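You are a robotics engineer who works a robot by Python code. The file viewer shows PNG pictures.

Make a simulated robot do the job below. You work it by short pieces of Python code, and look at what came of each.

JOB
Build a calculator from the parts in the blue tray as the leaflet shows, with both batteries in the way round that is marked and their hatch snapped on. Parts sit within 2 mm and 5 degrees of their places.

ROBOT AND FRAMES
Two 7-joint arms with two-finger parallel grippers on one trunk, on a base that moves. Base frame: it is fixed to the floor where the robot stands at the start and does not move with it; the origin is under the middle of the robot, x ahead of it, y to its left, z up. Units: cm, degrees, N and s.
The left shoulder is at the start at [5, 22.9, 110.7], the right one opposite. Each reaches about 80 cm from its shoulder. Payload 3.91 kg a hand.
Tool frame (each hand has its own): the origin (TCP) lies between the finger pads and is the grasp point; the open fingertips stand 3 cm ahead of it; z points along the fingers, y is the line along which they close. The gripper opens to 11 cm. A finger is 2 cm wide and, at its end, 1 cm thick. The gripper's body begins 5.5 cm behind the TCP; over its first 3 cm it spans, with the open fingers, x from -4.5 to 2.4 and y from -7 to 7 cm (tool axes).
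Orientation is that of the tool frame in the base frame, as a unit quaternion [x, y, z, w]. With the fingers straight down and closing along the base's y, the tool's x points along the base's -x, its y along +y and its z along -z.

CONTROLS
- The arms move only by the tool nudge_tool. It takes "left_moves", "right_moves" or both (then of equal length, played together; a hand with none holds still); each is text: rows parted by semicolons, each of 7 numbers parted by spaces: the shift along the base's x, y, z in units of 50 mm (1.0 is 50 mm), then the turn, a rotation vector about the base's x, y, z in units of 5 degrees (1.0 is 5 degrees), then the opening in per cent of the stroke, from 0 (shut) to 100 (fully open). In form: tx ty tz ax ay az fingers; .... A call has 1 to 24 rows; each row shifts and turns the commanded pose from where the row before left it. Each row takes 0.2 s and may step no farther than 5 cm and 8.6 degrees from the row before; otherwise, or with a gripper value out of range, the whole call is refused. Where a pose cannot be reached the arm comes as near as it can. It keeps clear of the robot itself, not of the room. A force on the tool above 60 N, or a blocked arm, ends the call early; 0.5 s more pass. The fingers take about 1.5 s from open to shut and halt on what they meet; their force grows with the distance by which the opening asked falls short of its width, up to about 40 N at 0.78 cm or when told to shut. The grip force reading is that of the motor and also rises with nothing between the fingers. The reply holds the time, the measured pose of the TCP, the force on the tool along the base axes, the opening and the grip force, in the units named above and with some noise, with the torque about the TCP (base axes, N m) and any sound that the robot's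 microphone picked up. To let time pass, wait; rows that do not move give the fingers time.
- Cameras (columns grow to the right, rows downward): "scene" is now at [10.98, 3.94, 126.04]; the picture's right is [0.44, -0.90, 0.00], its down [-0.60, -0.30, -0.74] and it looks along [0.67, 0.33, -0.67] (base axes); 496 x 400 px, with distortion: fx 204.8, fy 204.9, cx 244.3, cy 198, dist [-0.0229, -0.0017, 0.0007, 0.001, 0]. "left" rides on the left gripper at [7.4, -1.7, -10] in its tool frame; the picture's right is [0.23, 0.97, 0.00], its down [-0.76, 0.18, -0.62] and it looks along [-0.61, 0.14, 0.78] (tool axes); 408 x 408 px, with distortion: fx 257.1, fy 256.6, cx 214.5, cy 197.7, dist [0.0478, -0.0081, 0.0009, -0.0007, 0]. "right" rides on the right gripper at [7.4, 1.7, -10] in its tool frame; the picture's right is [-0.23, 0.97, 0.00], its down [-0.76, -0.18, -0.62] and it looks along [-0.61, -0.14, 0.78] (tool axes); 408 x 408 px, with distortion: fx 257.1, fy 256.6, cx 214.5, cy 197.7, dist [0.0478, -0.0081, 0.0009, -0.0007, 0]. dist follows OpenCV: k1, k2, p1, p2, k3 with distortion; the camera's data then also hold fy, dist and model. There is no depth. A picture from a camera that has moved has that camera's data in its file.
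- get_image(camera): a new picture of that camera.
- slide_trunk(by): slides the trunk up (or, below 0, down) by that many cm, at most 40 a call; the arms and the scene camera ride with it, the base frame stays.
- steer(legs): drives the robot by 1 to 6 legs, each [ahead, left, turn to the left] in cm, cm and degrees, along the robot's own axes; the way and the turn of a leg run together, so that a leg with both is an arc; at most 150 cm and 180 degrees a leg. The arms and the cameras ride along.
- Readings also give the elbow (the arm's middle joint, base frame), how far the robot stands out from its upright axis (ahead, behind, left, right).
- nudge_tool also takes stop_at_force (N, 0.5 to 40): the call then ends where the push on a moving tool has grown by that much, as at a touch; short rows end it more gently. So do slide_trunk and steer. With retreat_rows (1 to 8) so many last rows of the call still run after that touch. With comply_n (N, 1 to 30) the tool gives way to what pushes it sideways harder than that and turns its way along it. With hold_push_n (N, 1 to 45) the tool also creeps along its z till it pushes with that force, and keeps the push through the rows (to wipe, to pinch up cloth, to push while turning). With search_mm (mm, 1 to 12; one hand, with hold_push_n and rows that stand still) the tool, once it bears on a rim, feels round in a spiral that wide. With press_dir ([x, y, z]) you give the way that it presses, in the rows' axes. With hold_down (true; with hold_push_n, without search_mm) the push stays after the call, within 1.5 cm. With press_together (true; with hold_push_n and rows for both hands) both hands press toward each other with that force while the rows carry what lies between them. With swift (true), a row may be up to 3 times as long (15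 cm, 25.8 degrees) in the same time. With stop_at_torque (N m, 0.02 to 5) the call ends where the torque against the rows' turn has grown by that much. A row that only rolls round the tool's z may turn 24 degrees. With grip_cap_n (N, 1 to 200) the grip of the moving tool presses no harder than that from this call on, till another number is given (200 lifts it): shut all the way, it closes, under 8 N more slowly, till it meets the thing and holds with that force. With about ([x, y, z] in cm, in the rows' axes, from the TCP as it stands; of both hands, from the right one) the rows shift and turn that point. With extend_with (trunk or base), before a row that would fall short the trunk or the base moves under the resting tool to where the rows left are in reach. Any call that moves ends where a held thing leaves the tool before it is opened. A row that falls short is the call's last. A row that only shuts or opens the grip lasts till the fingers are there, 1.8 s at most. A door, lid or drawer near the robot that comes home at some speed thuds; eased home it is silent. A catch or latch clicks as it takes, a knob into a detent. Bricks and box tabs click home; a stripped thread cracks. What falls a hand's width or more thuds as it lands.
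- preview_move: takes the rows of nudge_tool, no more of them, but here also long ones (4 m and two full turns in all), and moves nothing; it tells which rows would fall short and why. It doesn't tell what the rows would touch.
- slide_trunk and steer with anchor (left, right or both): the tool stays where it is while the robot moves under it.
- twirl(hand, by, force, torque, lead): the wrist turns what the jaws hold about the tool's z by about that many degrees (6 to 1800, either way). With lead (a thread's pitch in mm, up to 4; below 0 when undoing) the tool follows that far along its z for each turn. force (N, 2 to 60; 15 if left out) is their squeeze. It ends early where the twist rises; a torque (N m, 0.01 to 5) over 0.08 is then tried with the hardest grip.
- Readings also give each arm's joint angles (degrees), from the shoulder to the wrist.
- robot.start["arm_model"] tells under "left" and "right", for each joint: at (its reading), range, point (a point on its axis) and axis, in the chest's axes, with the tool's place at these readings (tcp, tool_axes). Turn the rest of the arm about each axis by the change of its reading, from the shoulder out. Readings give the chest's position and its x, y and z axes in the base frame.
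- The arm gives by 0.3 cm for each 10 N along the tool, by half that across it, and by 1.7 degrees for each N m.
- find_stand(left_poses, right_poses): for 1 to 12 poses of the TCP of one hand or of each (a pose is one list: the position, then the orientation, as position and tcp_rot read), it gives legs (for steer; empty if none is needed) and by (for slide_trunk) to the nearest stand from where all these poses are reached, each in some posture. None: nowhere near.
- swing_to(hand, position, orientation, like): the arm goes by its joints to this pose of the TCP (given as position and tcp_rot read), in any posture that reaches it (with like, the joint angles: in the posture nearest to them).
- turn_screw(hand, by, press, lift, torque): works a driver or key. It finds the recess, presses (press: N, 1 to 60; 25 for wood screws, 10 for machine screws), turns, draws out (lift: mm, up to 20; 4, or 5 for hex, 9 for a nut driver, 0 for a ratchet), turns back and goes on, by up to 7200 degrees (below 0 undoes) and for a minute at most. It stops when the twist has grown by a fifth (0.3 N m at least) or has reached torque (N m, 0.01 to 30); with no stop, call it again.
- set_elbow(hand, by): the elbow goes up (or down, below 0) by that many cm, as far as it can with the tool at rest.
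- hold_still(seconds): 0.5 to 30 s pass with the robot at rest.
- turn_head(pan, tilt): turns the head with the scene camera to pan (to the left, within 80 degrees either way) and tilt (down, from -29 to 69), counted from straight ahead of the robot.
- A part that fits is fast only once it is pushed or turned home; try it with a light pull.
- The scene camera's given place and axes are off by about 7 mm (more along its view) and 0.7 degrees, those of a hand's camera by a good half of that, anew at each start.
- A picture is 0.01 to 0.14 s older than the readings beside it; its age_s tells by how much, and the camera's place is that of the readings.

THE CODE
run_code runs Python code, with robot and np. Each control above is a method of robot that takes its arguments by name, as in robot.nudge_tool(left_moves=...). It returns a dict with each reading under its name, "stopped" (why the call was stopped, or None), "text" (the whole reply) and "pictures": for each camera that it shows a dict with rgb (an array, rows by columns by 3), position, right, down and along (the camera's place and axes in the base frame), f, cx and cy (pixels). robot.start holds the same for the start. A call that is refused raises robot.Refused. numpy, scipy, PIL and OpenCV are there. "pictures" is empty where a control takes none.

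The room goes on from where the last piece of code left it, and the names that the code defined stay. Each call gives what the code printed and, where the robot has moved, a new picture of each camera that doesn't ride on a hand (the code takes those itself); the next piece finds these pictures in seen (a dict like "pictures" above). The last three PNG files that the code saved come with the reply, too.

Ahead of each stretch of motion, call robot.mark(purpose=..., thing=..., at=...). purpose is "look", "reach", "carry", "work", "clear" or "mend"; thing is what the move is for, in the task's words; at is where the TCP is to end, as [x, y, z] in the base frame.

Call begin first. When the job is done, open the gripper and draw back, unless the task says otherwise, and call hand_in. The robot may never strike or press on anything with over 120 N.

Request:
begin()

```text
The code runs in /workdir/runs/start0.
clock: 0.0
left_position: [43.6, 36.75, 98.51]
left_tcp_rot: [0.0, 1.0, 0.0, 0.0]
left_force: [-0.2, 1.1, -0.6]
left_torque: [0.01, -0.02, 0.01]
left_grip_width: 10.97
left_gripper_force: 0.0
left_joint angles: [63.0, 62.4, -42.2, 101.9, 82.1, -115.2, 32.6]
left_elbow: [19.27, 50.06, 105.06]
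right_position: [41.61, 0.33, 98.42]
right_tcp_rot: [0.0, 1.0, 0.0, 0.0]
right_force: [0.0, 0.7, 0.6]
right_torque: [0.0, -0.04, 0.0]
right_grip_width: 11.02
right_gripper_force: 0.1
right_joint angles: [84.8, 12.4, -71.6, 95.6, -93.5, 107.7, -98.2]
right_elbow: [35.48, -27.72, 108.45]
trunk travel left (down, up): [-32.7, 17.6]
robot x, y, heading: [0.18, 0.15, -0.3]
stands out: [48.3, 29.5, 56.9, 33.7]
chest position: [-0.02, 0.08, 110.74]
chest axes: [[1.0, 0.0, 0.0], [0.0, 1.0, 0.0], [0.0, 0.0, 1.0]]
head pan, tilt: [26.1, 42.2]
at 0 s; pictures: scene
```

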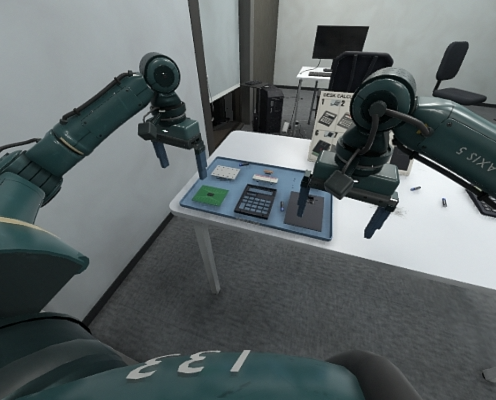

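```python
from PIL import Image
import cv2
print(robot.start.keys())
print(robot.start['arm_model'])
def save(p, name, scale=2, crop=None):
    im = Image.fromarray(np.asarray(p['rgb']).astype(np.uint8))
    if crop: im = im.crop(crop)
    im = im.resize((int(im.width*scale), int(im.height*scale)), Image.BICUBIC)
    im.save(name)
P0={}
for c in ['scene','left','right']:
    r = robot.get_image(camera=c)
    p = r['pictures'][c]
    P0[c]=p
    print(c, {k:v for k,v in p.items() if k!='rgb'})
    save(p, c+'.png', 2.5)
```

```text
dict_keys(['stopped', 'text', 'clock', 'left_position', 'left_tcp_rot', 'left_force', 'left_torque', 'left_grip_width', 'left_gripper_force', 'left_joint angles', 'left_elbow', 'right_position', 'right_tcp_rot', 'right_force', 'right_torque', 'right_grip_width', 'right_gripper_force', 'right_joint angles', 'right_elbow', 'trunk travel left (down, up)', 'robot x, y, heading', 'stands out', 'chest position', 'chest axes', 'head pan, tilt', 'pictures', 'arm_model'])
{'left': {'at': [63.04, 62.42, -42.23, 101.89, 82.06, -115.17, 32.56], 'range': [[-66.0, 170.0], [-23.0, 147.0], [-147.0, 147.0], [2.0, 144.0], [-164.0, 164.0], [-115.0, 115.0], [-172.0, 172.0]], 'point': [[5.0, 16.46, 0.0], [5.0, 22.9, 0.0], [8.84, 31.14, -1.95], [19.53, 49.75, -5.73], [28.02, 46.68, -1.9], [43.58, 36.75, 6.77], [43.58, 36.75, 1.27]], 'axis': [[0.0, -1.0, 0.0], [0.4533, 0.0, 0.8913], [-0.4127, -0.8863, 0.2099], [0.2803, -0.3429, -0.8966], [-0.763, 0.4871, -0.4249], [-0.5381, -0.8429, 0.0], [0.0003, -0.0002, 1.0]], 'slides': [False, False, False, False, False, False, False], 'tcp': [43.58, 36.75, -12.23], 'tool_axes': [[-1.0, -0.0001, 0.0003], [-0.0001, 1.0, 0.0002], [-0.0003, 0.0002, -1.0]]}, 'right': {'at': [84.81, 12.41, -71.59, 95.63, -93.54, 107.66, -98.15], 'range':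 [[-66.0, 170.0], [-23.0, 147.0], [-147.0, 147.0], [2.0, 144.0], [-164.0, 164.0], [-115.0, 115.0], [-172.0, 172.0]], 'point': [[5.0, -16.46, 0.0], [5.0, -22.9, 0.0], [14.05, -24.9, -0.82], [35.61, -27.71, -2.14], [38.89, -18.9, 0.65], [41.65, 0.34, 6.84], [41.65, 0.34, 1.34]], 'axis': [[0.0, -1.0, 0.0], [-0.0904, 0.0, -0.9959], [0.9726, -0.2149, -0.0883], [0.0182, -0.3085, 0.9511], [0.1352, 0.9432, 0.3033], [-0.9899, 0.1419, -0.0001], [0.0001, 0.0, -1.0]], 'slides': [False, False, False, False, False, False, False], 'tcp': [41.65, 0.34, -12.16], 'tool_axes': [[-1.0, 0.0001, -0.0001], [0.0001, 1.0, 0.0], [0.0001, 0.0, -1.0]]}}
scene {'position': array([ 10.98,   3.94, 126.04]), 'right': array([ 0.4396, -0.8982,  0.    ]), 'down': array([-0.6031, -0.2952, -0.741 ]), 'along': array([ 0.6656,  0.3258, -0.6715]), 'f': 204.8, 'cx': 244.3, 'cy': 198.0, 'fy': 204.9, 'dist': array([-0.0229, -0.0017,  0.0007,  0.001 ,  0.    ]), 'model': 'radial', 'age_s': 0.033}
left {'position': array([ 36.2 ,  35.06, 108.57]), 'right': array([-2.275e-01,  9.738e-01, -4.000e-04]), 'down': array([0.7616, 0.1782, 0.6231]), 'along': array([ 0.6068,  0.1414, -0.7822]), 'f': 257.1, 'cx': 214.5, 'cy': 197.7, 'fy': 256.6, 'dist': array([ 0.0478, -0.0081,  0.0009, -0.0007,  0.    ]), 'model': 'radial', 'age_s': 0.028}
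right {'position': array([ 34.3 ,   2.07, 108.6 ]), 'right': array([ 2.285e-01,  9.735e-01, -3.000e-04]), 'down': array([ 0.7607, -0.1784,  0.624 ]), 'along': array([ 0.6074, -0.1429, -0.7814]), 'f': 257.1, 'cx': 214.5, 'cy': 197.7, 'fy': 256.6, 'dist': array([ 0.0478, -0.0081,  0.0009, -0.0007,  0.    ]), 'model': 'radial', 'age_s': 0.046}
at 0 s; pictures: scene.png, left.png, right.png
```

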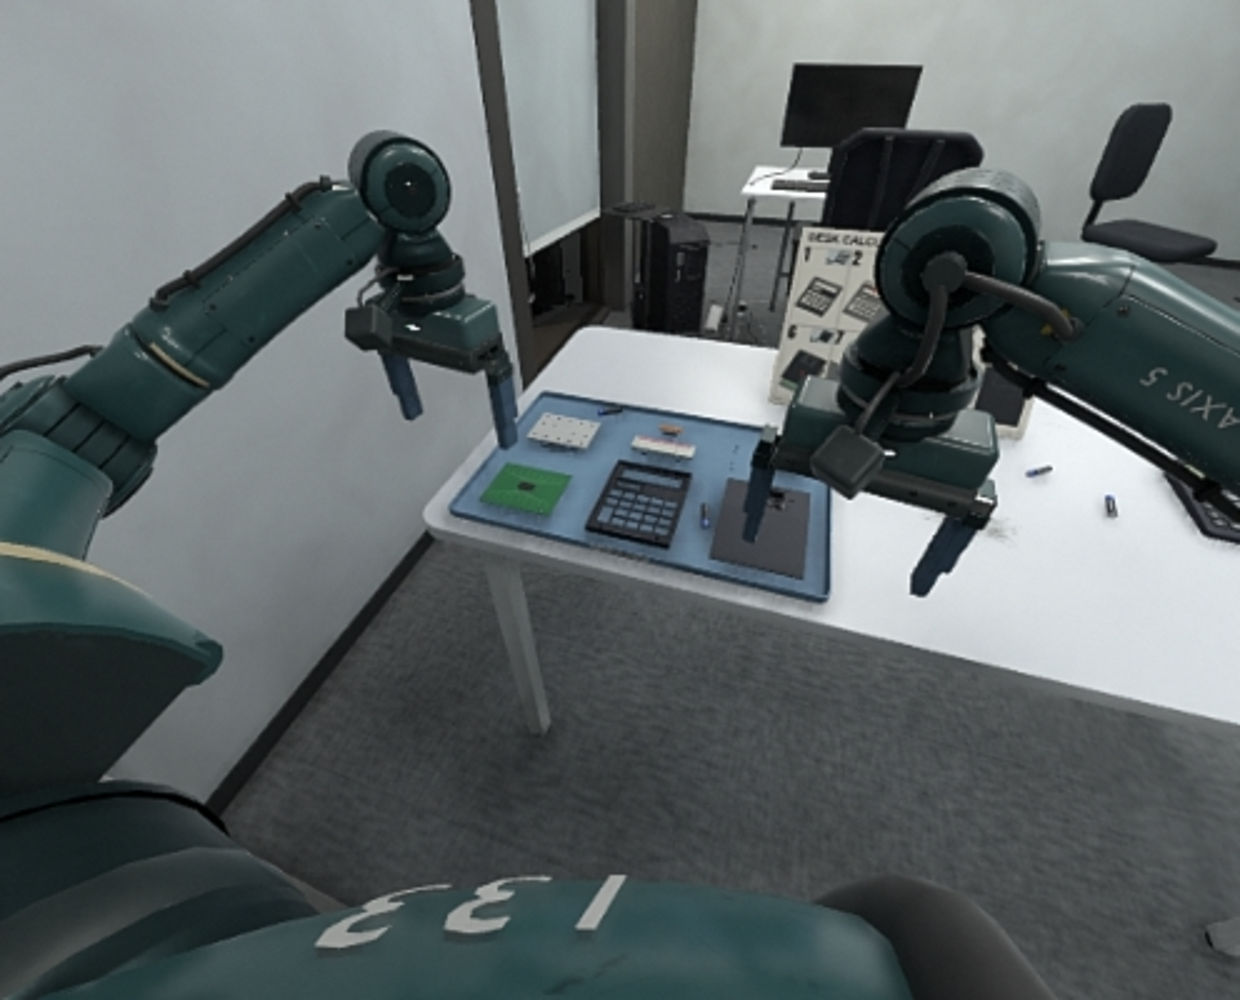

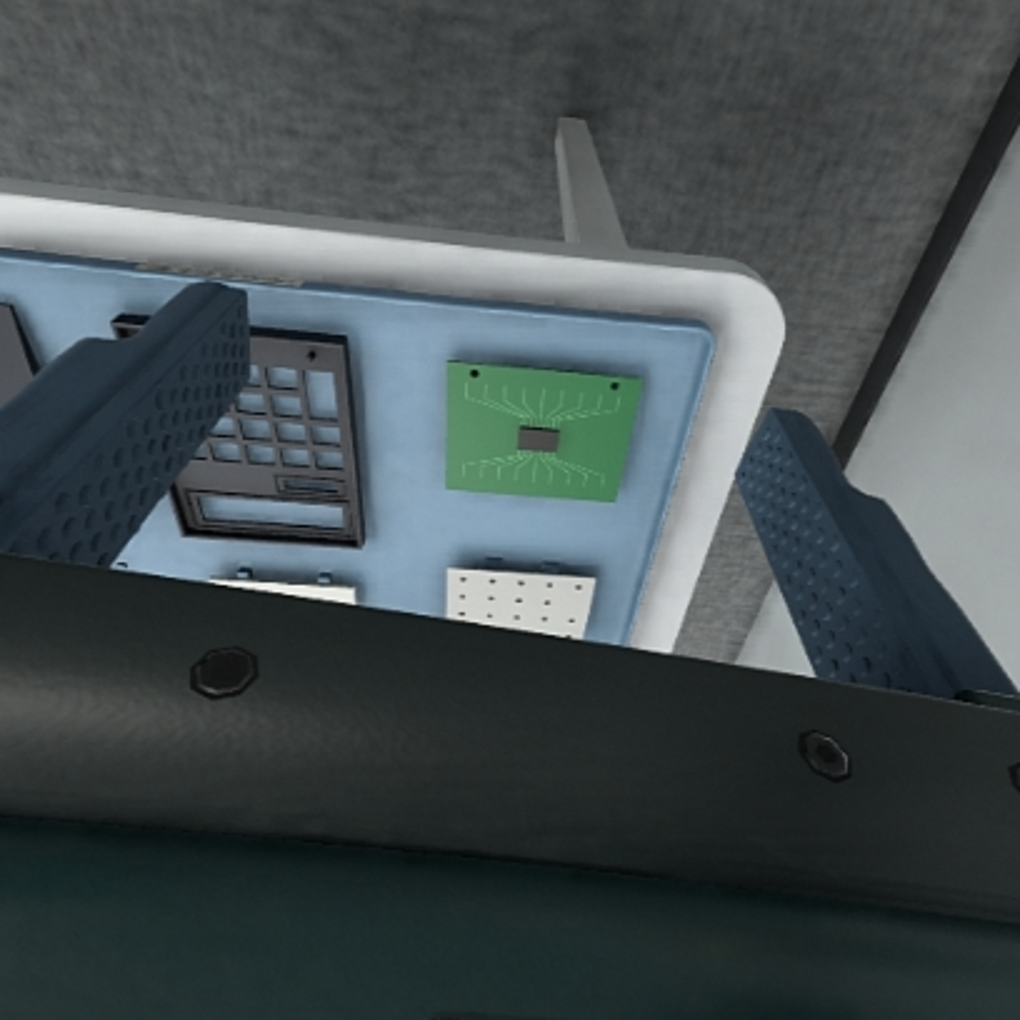

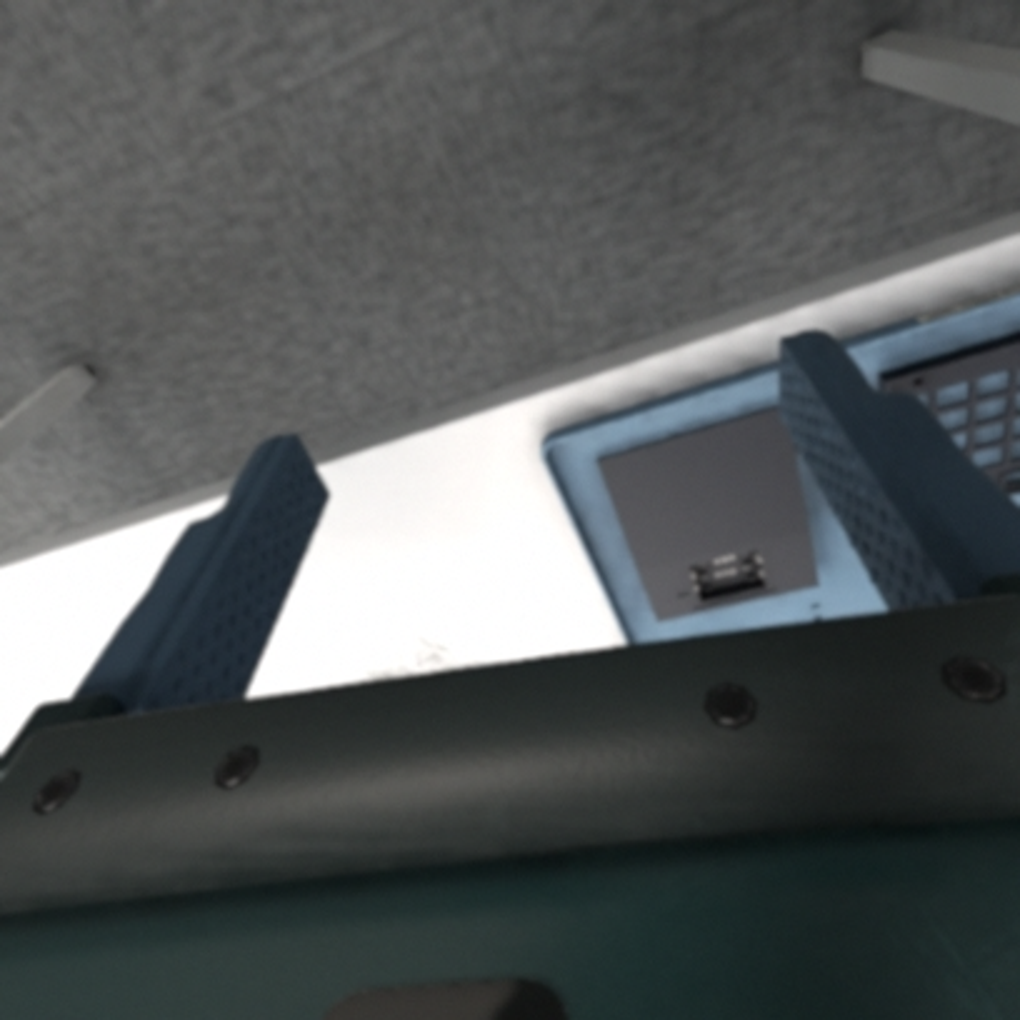

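```python
from scipy.spatial.transform import Rotation as Rot
def Kof(p): return np.array([[p['f'],0,p['cx']],[0,p.get('fy',p['f']),p['cy']],[0,0,1.]])
def Rof(p): return np.array([p['right'],p['down'],p['along']],float)
def ray(p,uv):
    x=cv2.undistortPoints(np.array(uv,float).reshape(-1,1,2),Kof(p),np.array(p['dist'],float)).reshape(-1,2)
    d=np.c_[x,np.ones(len(x))]@Rof(p)
    d/=np.linalg.norm(d,axis=1)[:,None]
    return d[0] if np.ndim(uv)==1 else d
def proj(p,X):
    X=np.array(X,float); Xc=(X.reshape(-1,3)-p['position'])@Rof(p).T
    x=Xc[:,0]/Xc[:,2]; y=Xc[:,1]/Xc[:,2]
    k1,k2,p1,p2,k3=p['dist']; r2=x*x+y*y
    f=1+k1*r2+k2*r2*r2
    xd=x*f+2*p1*x*y+p2*(r2+2*x*x); yd=y*f+p1*(r2+2*y*y)+2*p2*x*y
    uv=np.c_[p['f']*xd+p['cx'],p.get('fy',p['f'])*yd+p['cy']]
    uv[(Xc[:,2]<=0)|(r2>4)]=-1e4
    return uv[0] if X.ndim==1 else uv
def onz(p,uv,z):
    d=ray(p,uv); o=np.array(p['position'])
    if d.ndim==1: return o+d*(z-o[2])/d[2]
    return o+d*((z-o[2])/d[:,2])[:,None]
def tri(obs):
    A=np.zeros((3,3));b=np.zeros(3)
    for p,uv in obs:
        d=ray(p,uv);M=np.eye(3)-np.outer(d,d);A+=M;b+=M@p['position']
    X=np.linalg.solve(A,b)
    return X,[np.round(proj(p,X)-uv,1) for p,uv in obs]
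S=P0['scene'];L=P0['left'];R_=P0['right']
def u(x,y,s=2.5): return ((x+.5)/s-.5,(y+.5)/s-.5)
print(tri([(S,u(480,501)),(L,u(641,378))]))
print(tri([(S,u(550,513)),(L,u(448,361))]))
print(tri([(S,u(573,474)),(L,u(446,488))]))
print(tri([(S,u(507,463)),(L,u(615,502))]))
print(tri([(S,u(804,577)),(R_,u(599,460))]))
print(tri([(S,u(587,526)),(L,u(346,336))]))
save(S,'a.png',7,(160,80,420,250))
```

```text
(array([51.80022111, 44.96701499, 75.64482952]), [array([ 0.7, -0.4]), array([ 1.4, -1.4])])
(array([52.99426155, 34.00172829, 76.64124004]), [array([-0.,  0.]), array([-0.,  0.])])
(array([61.54932911, 35.13002443, 76.86098851]), [array([-0.,  0.]), array([-0., -0.])])
(array([60.18968986, 45.94935578, 76.44398136]), [array([ 0.5, -0.6]), array([ 1. , -1.6])])
(array([58.24922917,  0.28767398, 75.34171454]), [array([-0.6, -0.3]), array([-1.2,  0.1])])
(array([53.17567141, 28.42379055, 76.24434654]), [array([-0.3,  0.3]), array([-0.7,  1. ])])
at 0 s; pictures: a.png
```

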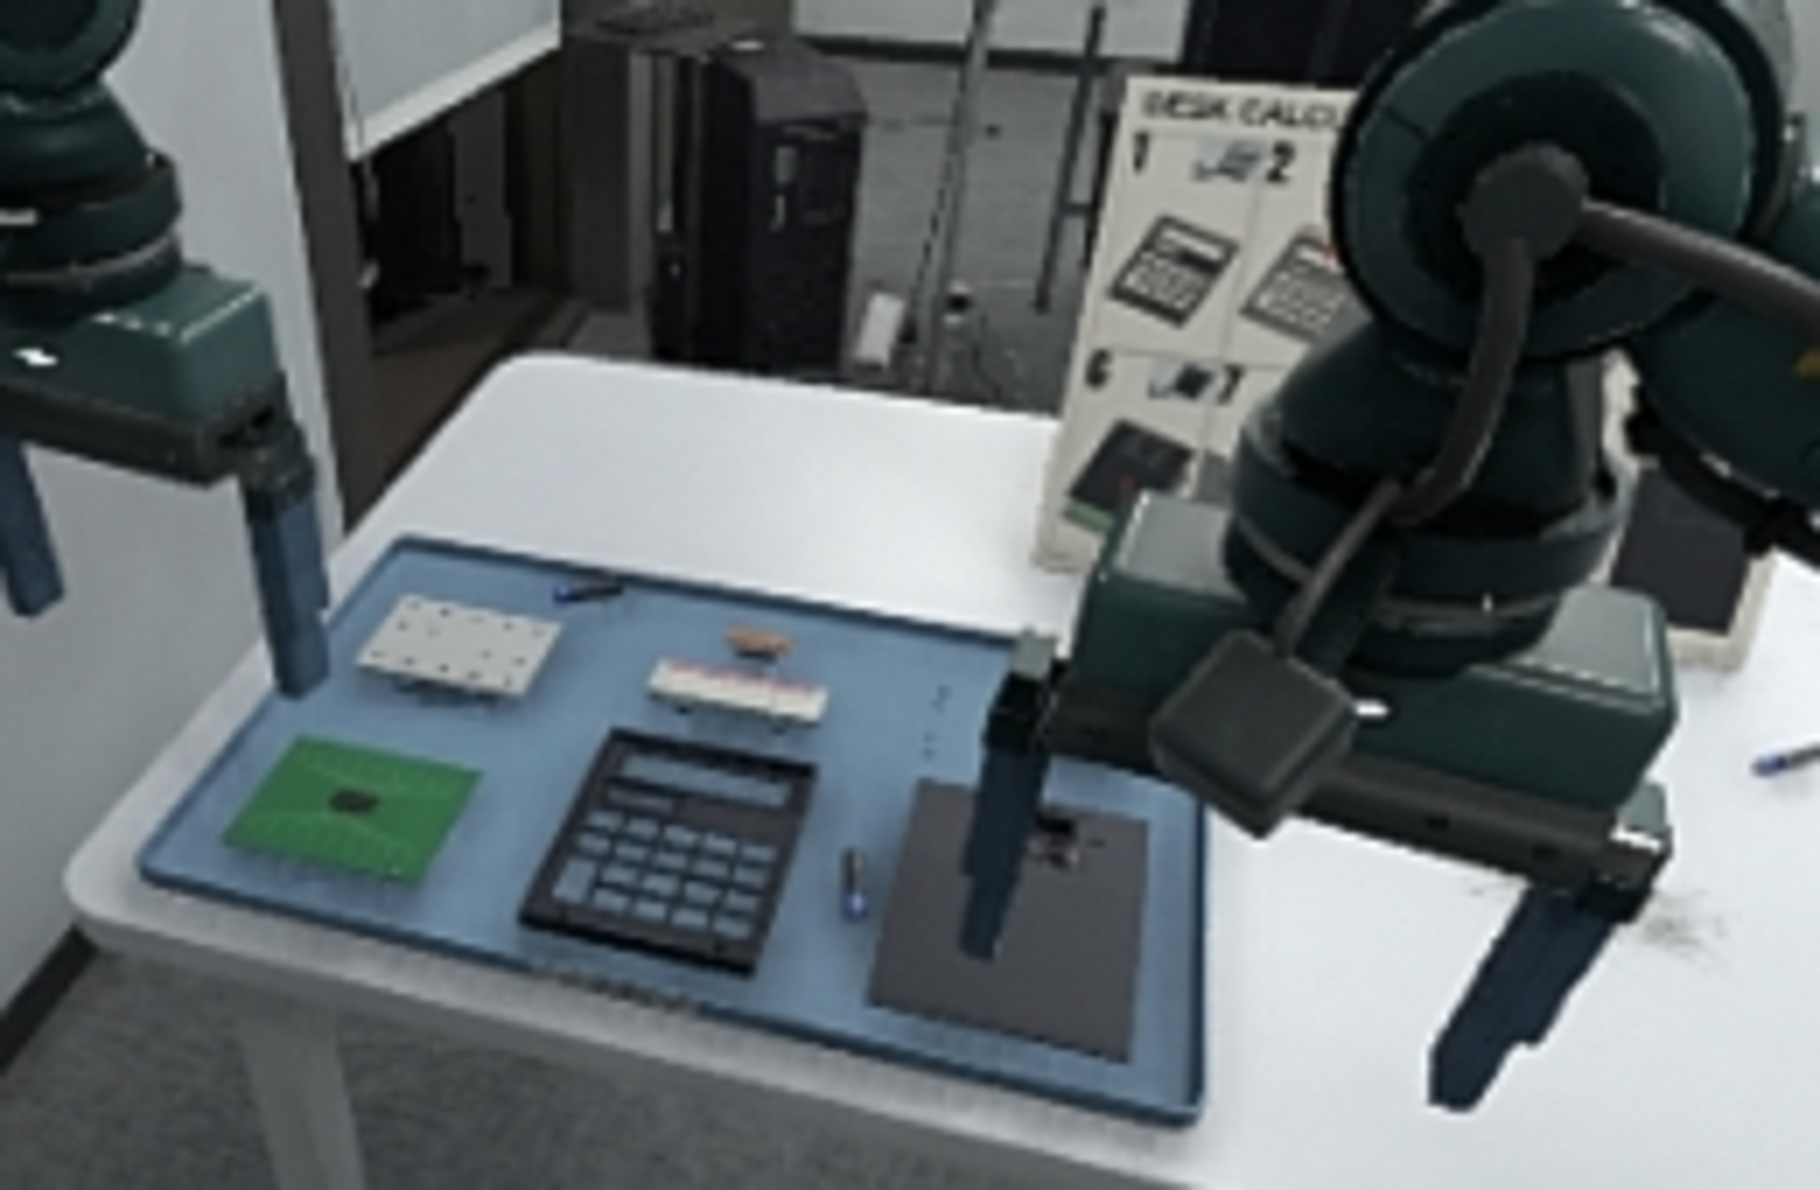

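```python
def ortho(p,z,x0,x1,y0,y1,s=20,name=None,grid=5,img=None,gamma=1.0):
    # up = +x, left = +y
    xs=x1-(np.arange(int((x1-x0)*s))+.5)/s; ys=y1-(np.arange(int((y1-y0)*s))+.5)/s
    X,Y=np.meshgrid(xs,ys,indexing='ij')
    uv=proj(p,np.c_[X.ravel(),Y.ravel(),np.full(X.size,z)]).reshape(X.shape+(2,)).astype(np.float32)
    src=np.asarray(p['rgb'] if img is None else img).astype(np.float32)
    im=cv2.remap(src,uv[...,0],uv[...,1],cv2.INTER_CUBIC)
    im=(255*(np.clip(im,0,255)/255)**gamma).astype(np.uint8)
    if grid:
        ov=im.copy()
        for x in np.arange(np.ceil(x0/grid)*grid,x1,grid):
            r=int(round((x1-x)*s-.5)); cv2.line(ov,(0,r),(im.shape[1],r),(255,255,0),1); 
        for y in np.arange(np.ceil(y0/grid)*grid,y1,grid):
            c=int(round((y1-y)*s-.5)); cv2.line(ov,(c,0),(c,im.shape[0]),(255,255,0),1); 
        im=cv2.addWeighted(im,.7,ov,.3,0)
        for x in np.arange(np.ceil(x0/grid)*grid,x1,grid):
            cv2.putText(im,'%g'%x,(2,int((x1-x)*s)-2),0,.45,(255,60,0),1)
        for y in np.arange(np.ceil(y0/grid)*grid,y1,grid):
            cv2.putText(im,'%g'%y,(int((y1-y)*s)+2,12),0,.45,(255,60,0),1)
    if name: Image.fromarray(im).save(name)
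    return im
ortho(S,75,40,115,-45,60,12,'a.png');
def uc(x,y,s,x0,y0): return ((x+.5)/s-.5+x0,(y+.5)/s-.5+y0)
print(onz(S,uc(1035,560,7,160,80),74.5), onz(S,uc(1740,670,7,160,80),74.5))
d=ray(S,uc(1127,77,7,160,80)); print(S['position']+d*(92-11)/d[0])
```

```text
[99.59866923 13.99934225 74.5       ] [106.58908607 -28.46012911  74.5       ]
[ 91.98        14.1309888  106.40377081]
at 0 s; pictures: a.png
```

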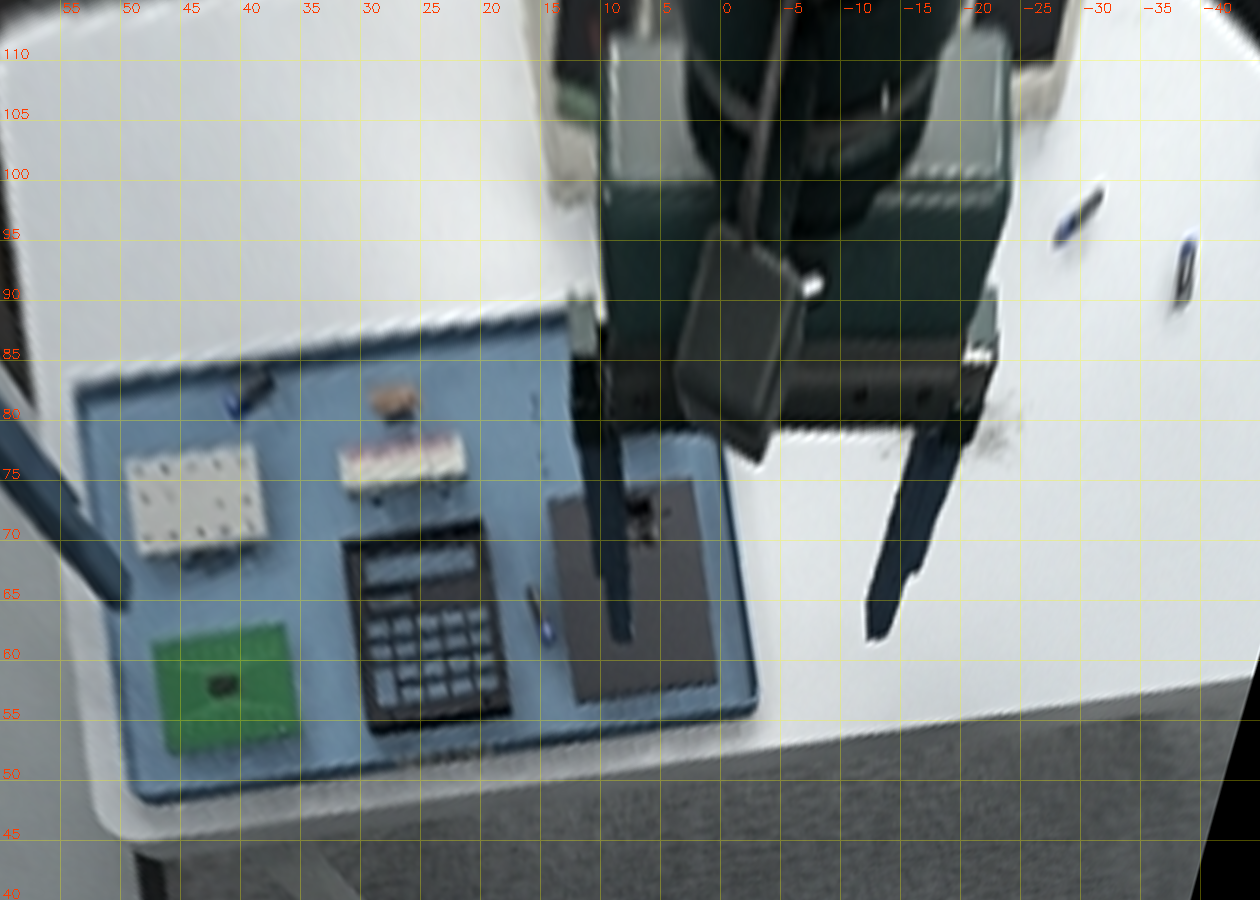

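```python
print('wall',onz(S,u(222,815),0),onz(S,u(436,543),0))
print('leg',onz(S,u(538,732),0), onz(R_,u(88,372),0), onz(L,u(572,120),0))
def qdown(yaw): return (Rot.from_euler('z',yaw,degrees=True)*Rot.from_quat([0,1,0,0]))
def pose(p,R): return [float(a) for a in list(p)+list(R.as_quat())]
q=qdown(8)
r=robot.find_stand(left_poses=[pose([81,39,77],q),pose([80,27,77],q),pose([57,40,77],q),pose([62,24,77],q),pose([65,7,77],q),pose([80,8,77],q)])
print(r['text'])
r=robot.find_stand(right_poses=[pose([80,27,77],q),pose([62,24,77],q),pose([65,7,77],q),pose([80,8,77],q)])
print(r['text'])
save(L,'a.png',7,(30,105,300,265))
save(R_,'b.png',8,(210,110,408,265))
```

```text
wall [ 3.9885052  96.35076663  0.        ] [ 89.08166484 107.42142905   0.        ]
leg [51.04139455 43.53440583  0.        ] [ 7.15772139e+01 -9.14946316e+01  1.42108547e-14] [50.96461895 43.72724367  0.        ]
legs: [[30.0, 0.0, 0.0]]
by: -10.0
legs: [[30.0, 15.0, 0.0], [0.0, 0.0, 15.0]]
by: -10.0
at 0 s; pictures: scene, a.png, b.png
```

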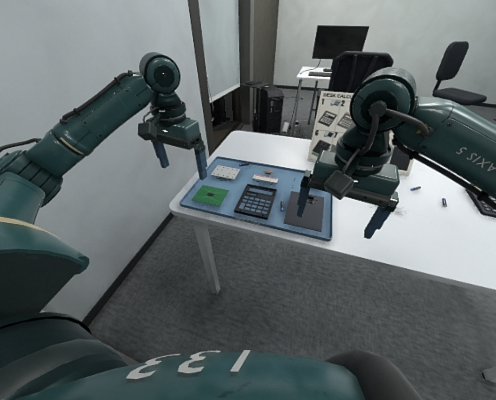

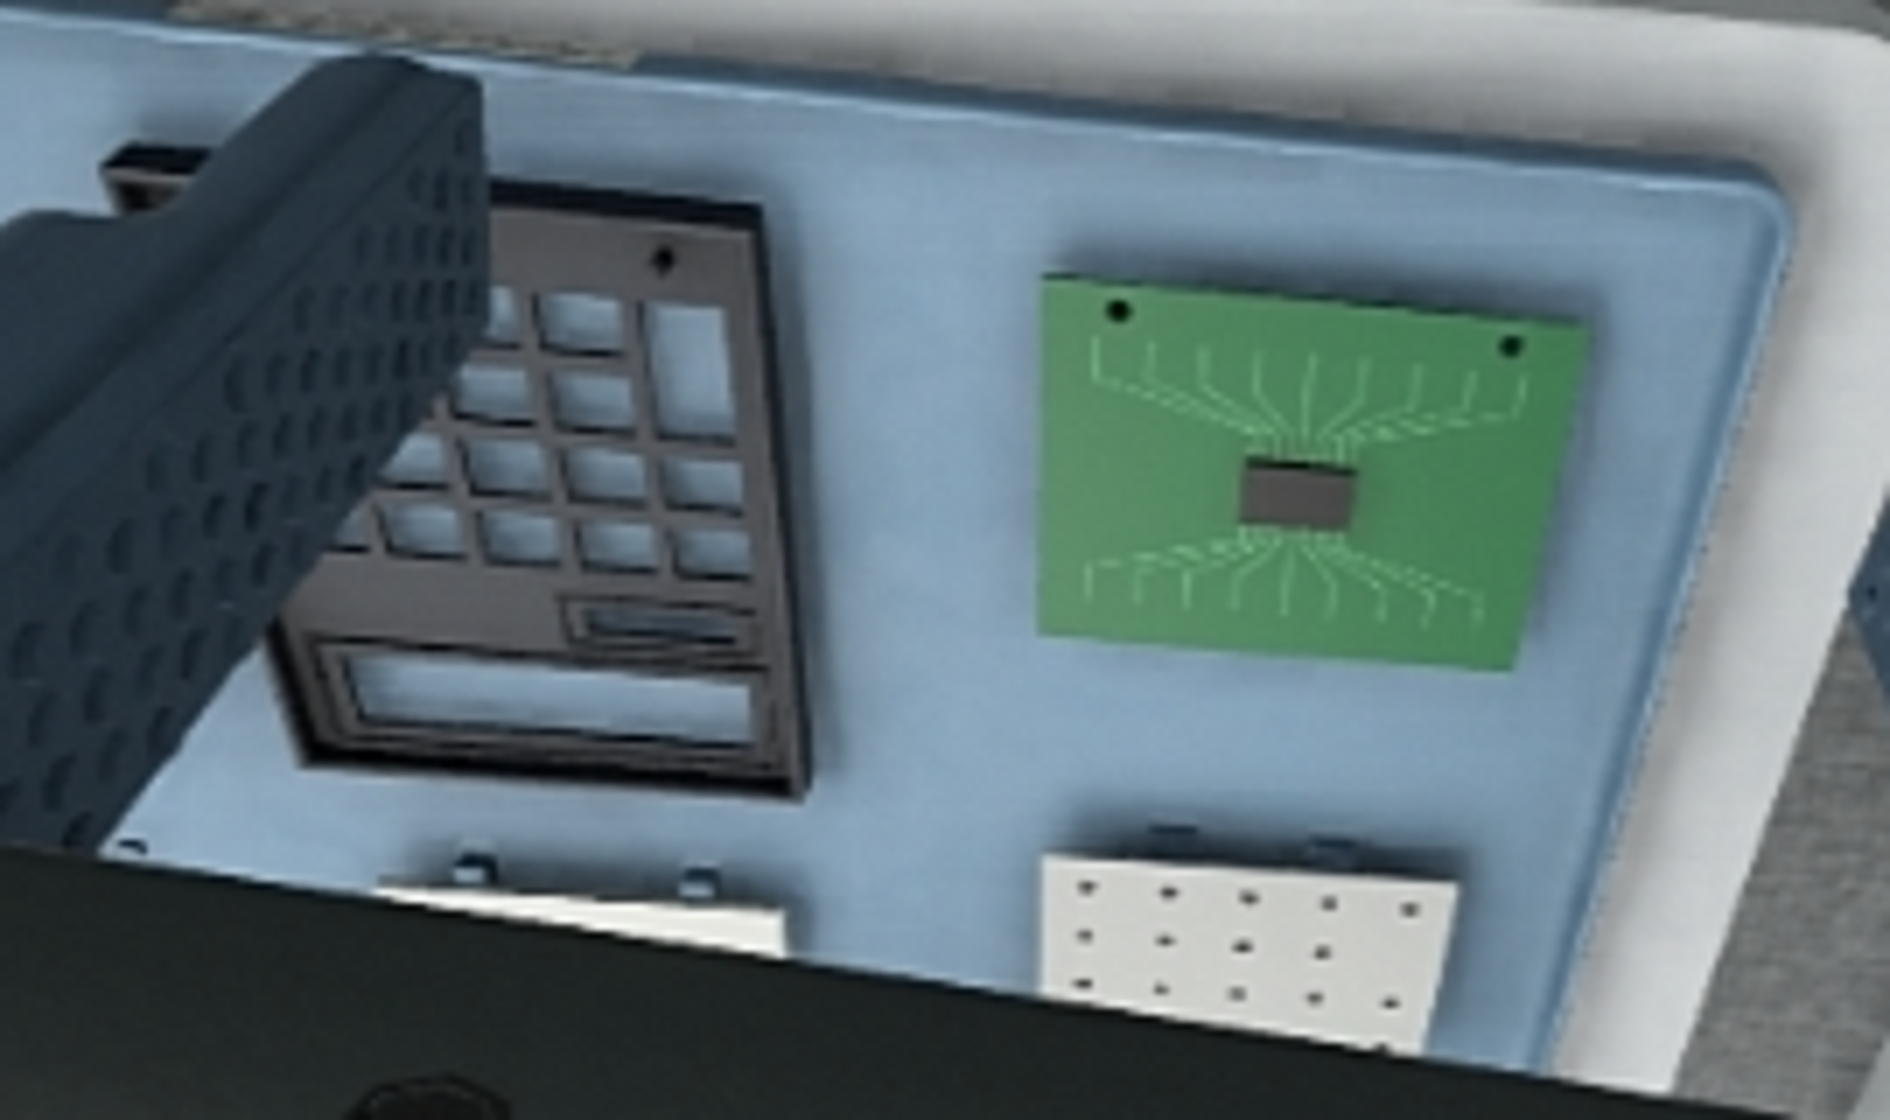

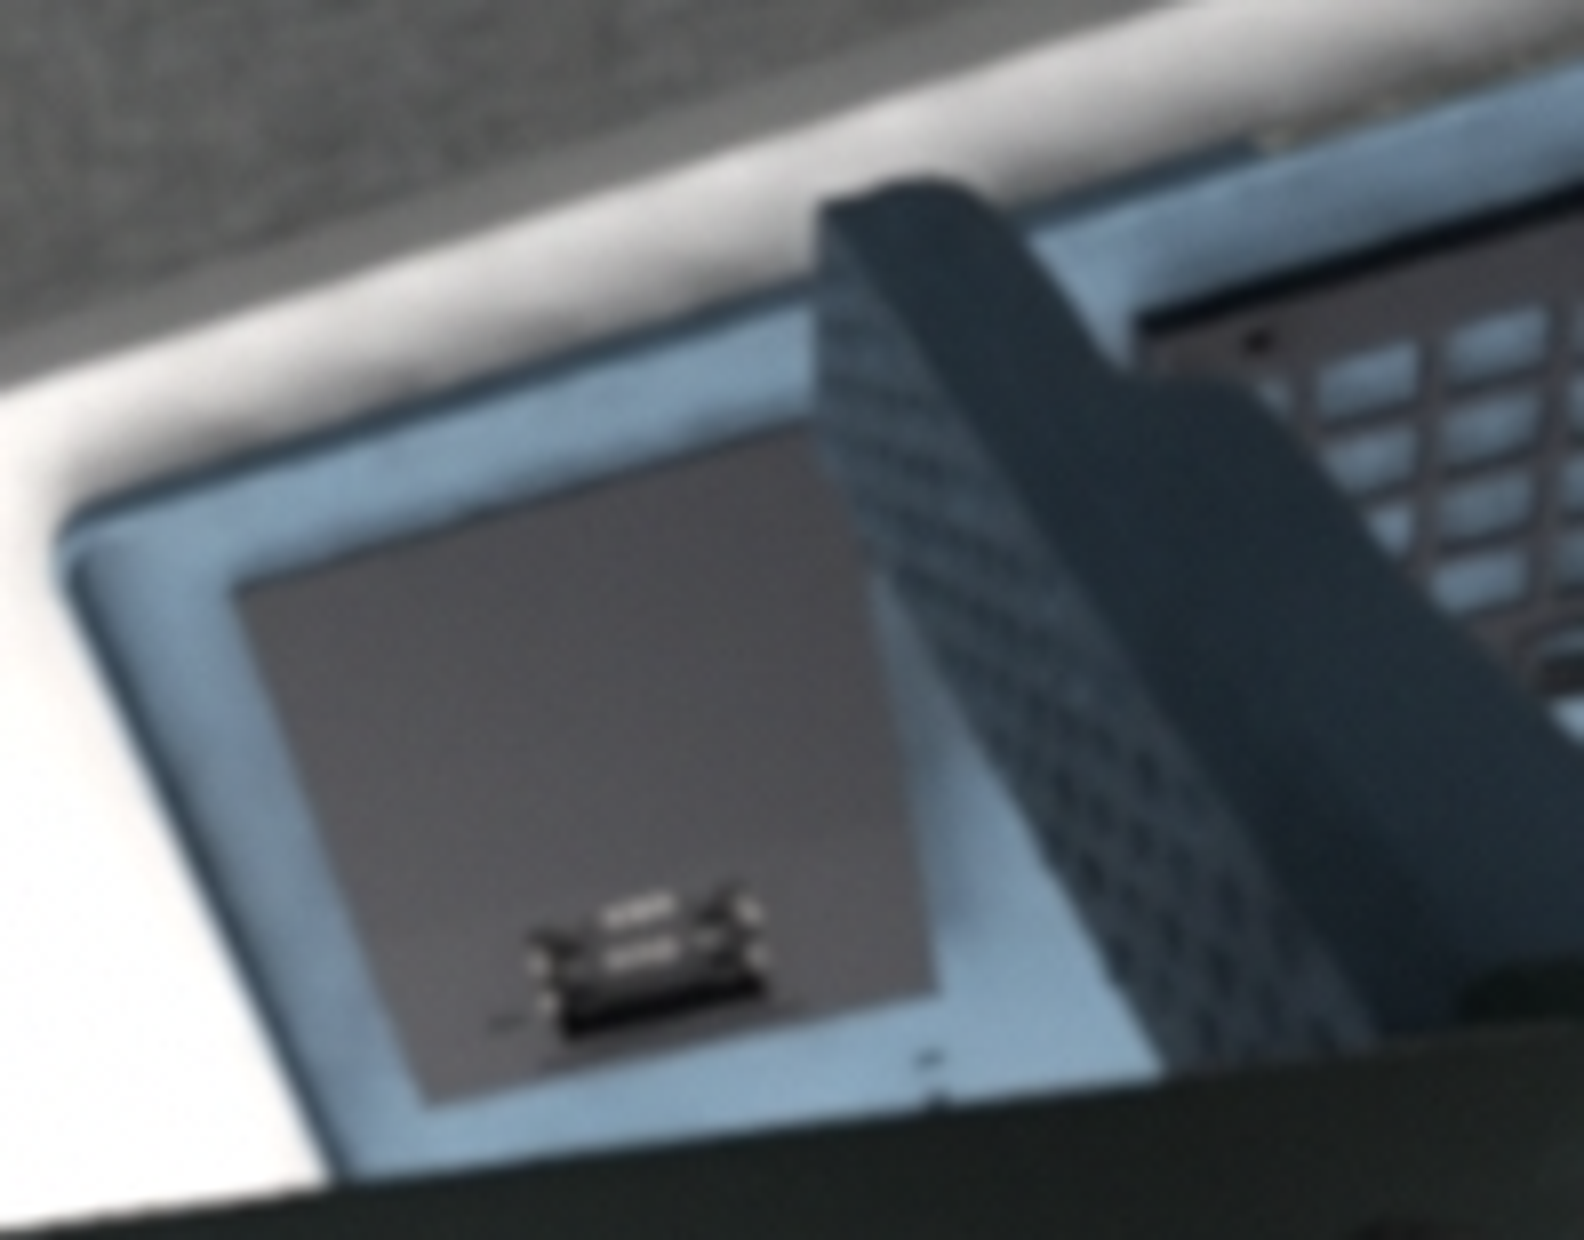

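```python
ST=dict(robot.start)
OPEN={'left':100.,'right':100.}
def upd(r):
    for k,v in r.items():
        if k not in('pictures',): ST[k]=v
    return r
def cur(h): return np.array(ST[h+'_position'],float), Rot.from_quat(ST[h+'_tcp_rot'])
def rows_path(h,wps,step=4.0,rstep=7.5,ease=True,nmin=1,start=None):
    """wps: list of (pos,R or None,opening% or None); corners are passed without a stop"""
    p,R=cur(h) if start is None else start; o=OPEN[h]
    P=[p];Rs=[R];O=[o];cost=[0]
    for w in wps:
        p2=np.array(w[0],float); R2=Rs[-1] if w[1] is None else w[1]; o2=O[-1] if w[2] is None else w[2]
        c=max(np.linalg.norm(p2-P[-1])/step,np.degrees((R2*Rs[-1].inv()).magnitude())/rstep,1e-3)
        P.append(p2);Rs.append(R2);O.append(o2);cost.append(cost[-1]+c)
    T=cost[-1]
    if ease and T>2:
        n=int(np.ceil(T+1)); w=np.ones(n); w[0]=w[-1]=.5
    else:
        n=max(int(np.ceil(T)),nmin); w=np.ones(n)
    s=np.cumsum(w)/w.sum()*T
    out=[];pp,Rp=p,R
    for t in s:
        i=min(max(np.searchsorted(cost,t-1e-9),1),len(cost)-1); a=(t-cost[i-1])/(cost[i]-cost[i-1])
        q=P[i-1]+a*(P[i]-P[i-1]); Rq=Rot.from_rotvec(a*(Rs[i]*Rs[i-1].inv()).as_rotvec())*Rs[i-1]; oq=O[i-1]+a*(O[i]-O[i-1])
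        out.append(list((q-pp)/5)+list(np.degrees((Rq*Rp.inv()).as_rotvec())/5)+[oq]); pp,Rp=q,Rq
    return out
def txt(rows): return '; '.join(' '.join('%.4f'%v for v in r) for r in rows)
def show(h='left',r=None):
    p,R=cur(h)
    e=np.degrees((R*Rot.from_quat([0,1,0,0]).inv()).as_rotvec())
    print('t',ST['clock'],h,'pos',p,'rotvec',np.round(e,2),'F',ST[h+'_force'],'T',ST[h+'_torque'],'w',ST[h+'_grip_width'],'gf',ST[h+'_gripper_force'],'stopped',ST.get('stopped'))
    for l in ST.get('text','').split('\n'):
        if not any(l.startswith(k) for k in('clock','left_','right_','trunk travel','robot x','stands out','chest','head pan')): print('  |',l)
def run(h,rows,**kw):
    for i in range(0,len(rows),24):
        r=upd(robot.nudge_tool(**{h+'_moves':txt(rows[i:i+24])},**kw))
        OPEN[h]=rows[i:i+24][-1][6]
        if r['stopped']: break
    show(h); return r
def move(h,wps,step=4.0,rstep=7.5,ease=True,nmin=1,**kw): return run(h,rows_path(h,wps,step,rstep,ease,nmin),**kw)
def prev(h,wps,step=4.0,rstep=7.5):
    rows=rows_path(h,wps,step,rstep)
    if len(rows)>24: rows=rows_path(h,wps,step*len(rows)/22,rstep*len(rows)/22)
    print(robot.preview_move(**{h+'_moves':txt(rows)})['text'])
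def snap(c,n=4):
    ps=[robot.get_image(camera=c)['pictures'][c] for i in range(n)]
    p=dict(ps[-1]); p['rgb']=np.mean([np.asarray(q['rgb'],float) for q in ps],0)
    for k in('position','right','down','along'): p[k]=np.mean([q[k] for q in ps],0)
    if c!='scene': p['tcp']=cur(c); p['w']=ST[c+'_grip_width']
    return p
prev('right',[([36,-28,98.4],None,None)])
prev('right',[([36,-28,95],qdown(-20),None)])
```

```text
every row is in reach
every row is in reach
at 0 s; pictures: scene
```

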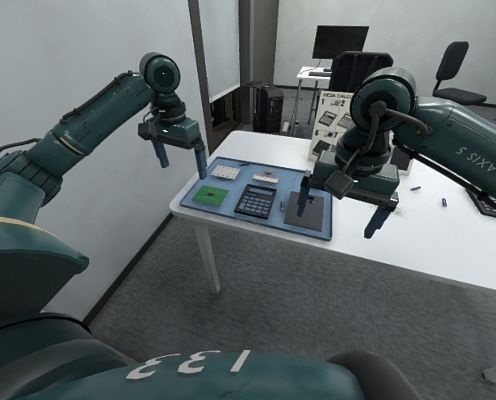

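```python
robot.mark(purpose='look',thing='leaflet',at=[36,-26,97])
move('right',[([36,-26,97],None,None)])
S1=snap('scene',8)
save(S1,'a.png',10,(295,80,445,190))
ortho(S1,75,40,115,-45,60,12,'b.png');
print(ST['stands out'],ST['right_elbow'])
```

```text
t 2.1 right pos [ 36.07 -25.94  97.04] rotvec [0.11 0.   0.11] F [0.3, 0.3, -0.3] T [0.01, 0.0, 0.02] w 11.02 gf 0.0 stopped None
  | right joints allow a turn about the tool's z of: [290.0, -50.0]
[48.3, 29.5, 56.9, 56.9] [19.42, -50.54, 110.41]
at 2 s; pictures: scene, a.png, b.png
```

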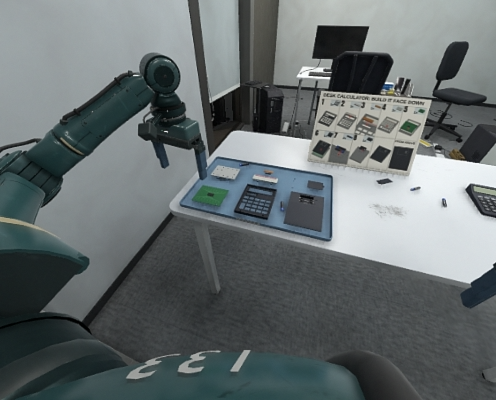

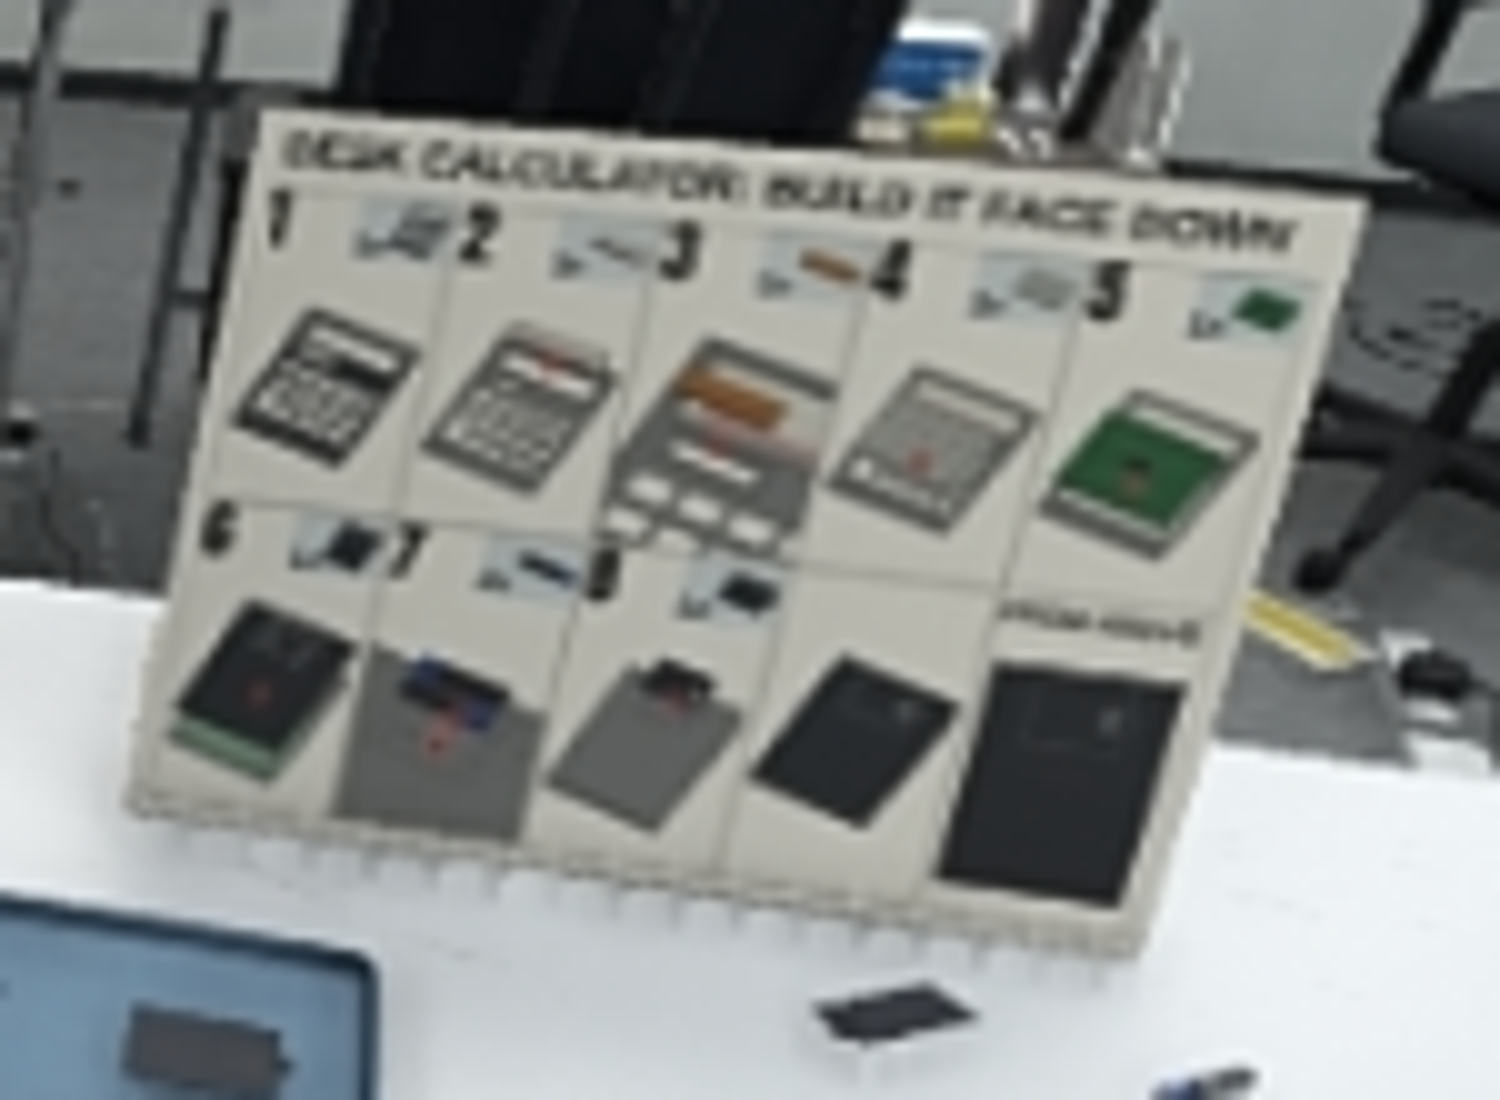

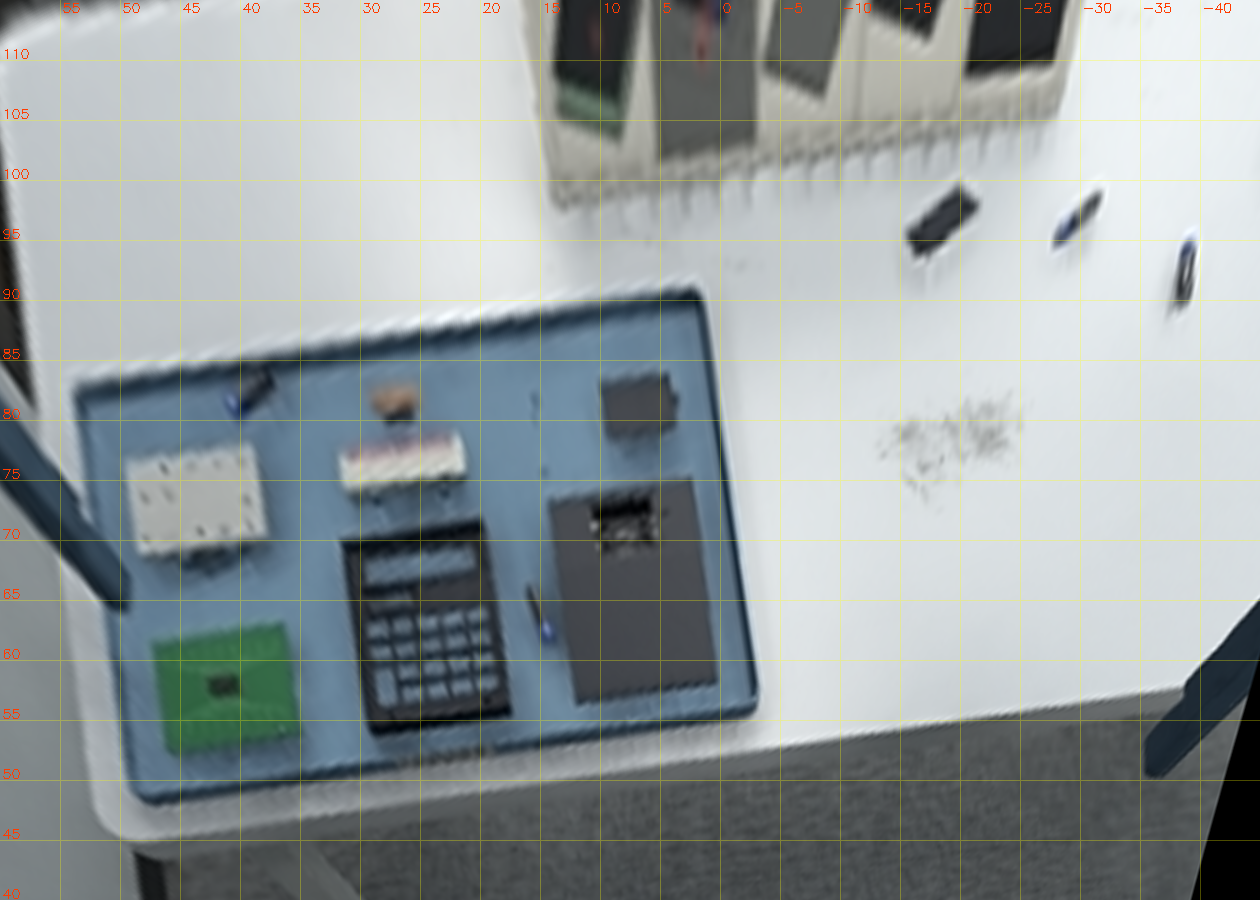

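```python
robot.mark(purpose='reach',thing='parts in the blue tray',at=[63.5,46,98.5])
r=upd(robot.steer(legs=[[25,3,7]]))
print(r['text'])
S2=snap('scene',8); L2=snap('left',6)
save(S2,'a.png',3); save(L2,'b.png',3)
```

```text
clock: 4.2
left_position: [63.65, 46.14, 98.36]
left_tcp_rot: [-0.06, 0.998, 0.0, 0.0]
left_force: [-0.1, 0.0, -0.3]
left_torque: [-0.02, 0.02, 0.0]
left_grip_width: 10.97
left_gripper_force: 0.1
left_joint angles: [62.9, 62.4, -42.1, 101.9, 82.0, -115.2, 32.6]
left_elbow: [38.14, 56.24, 104.83]
right_position: [63.62, -17.05, 97.08]
right_tcp_rot: [-0.061, 0.998, -0.001, 0.0]
right_force: [0.5, 0.2, 0.2]
right_torque: [0.0, -0.01, 0.01]
right_grip_width: 11.02
right_gripper_force: 0.0
right_joint angles: [86.6, 65.9, -74.9, 125.2, -84.2, 100.6, -120.3]
right_elbow: [50.01, -43.31, 110.44]
trunk travel left (down, up): [-32.7, 17.6]
robot x, y, heading: [24.76, 4.48, 6.9]
stands out: [48.3, 29.5, 56.9, 56.9]
chest position: [24.8, 4.44, 110.56]
chest axes: [[0.9928, 0.12, -0.0002], [-0.12, 0.9928, -0.0001], [0.0002, 0.0001, 1.0]]
head pan, tilt: [26.1, 42.2]
at 4 s; pictures: scene, a.png, b.png
```

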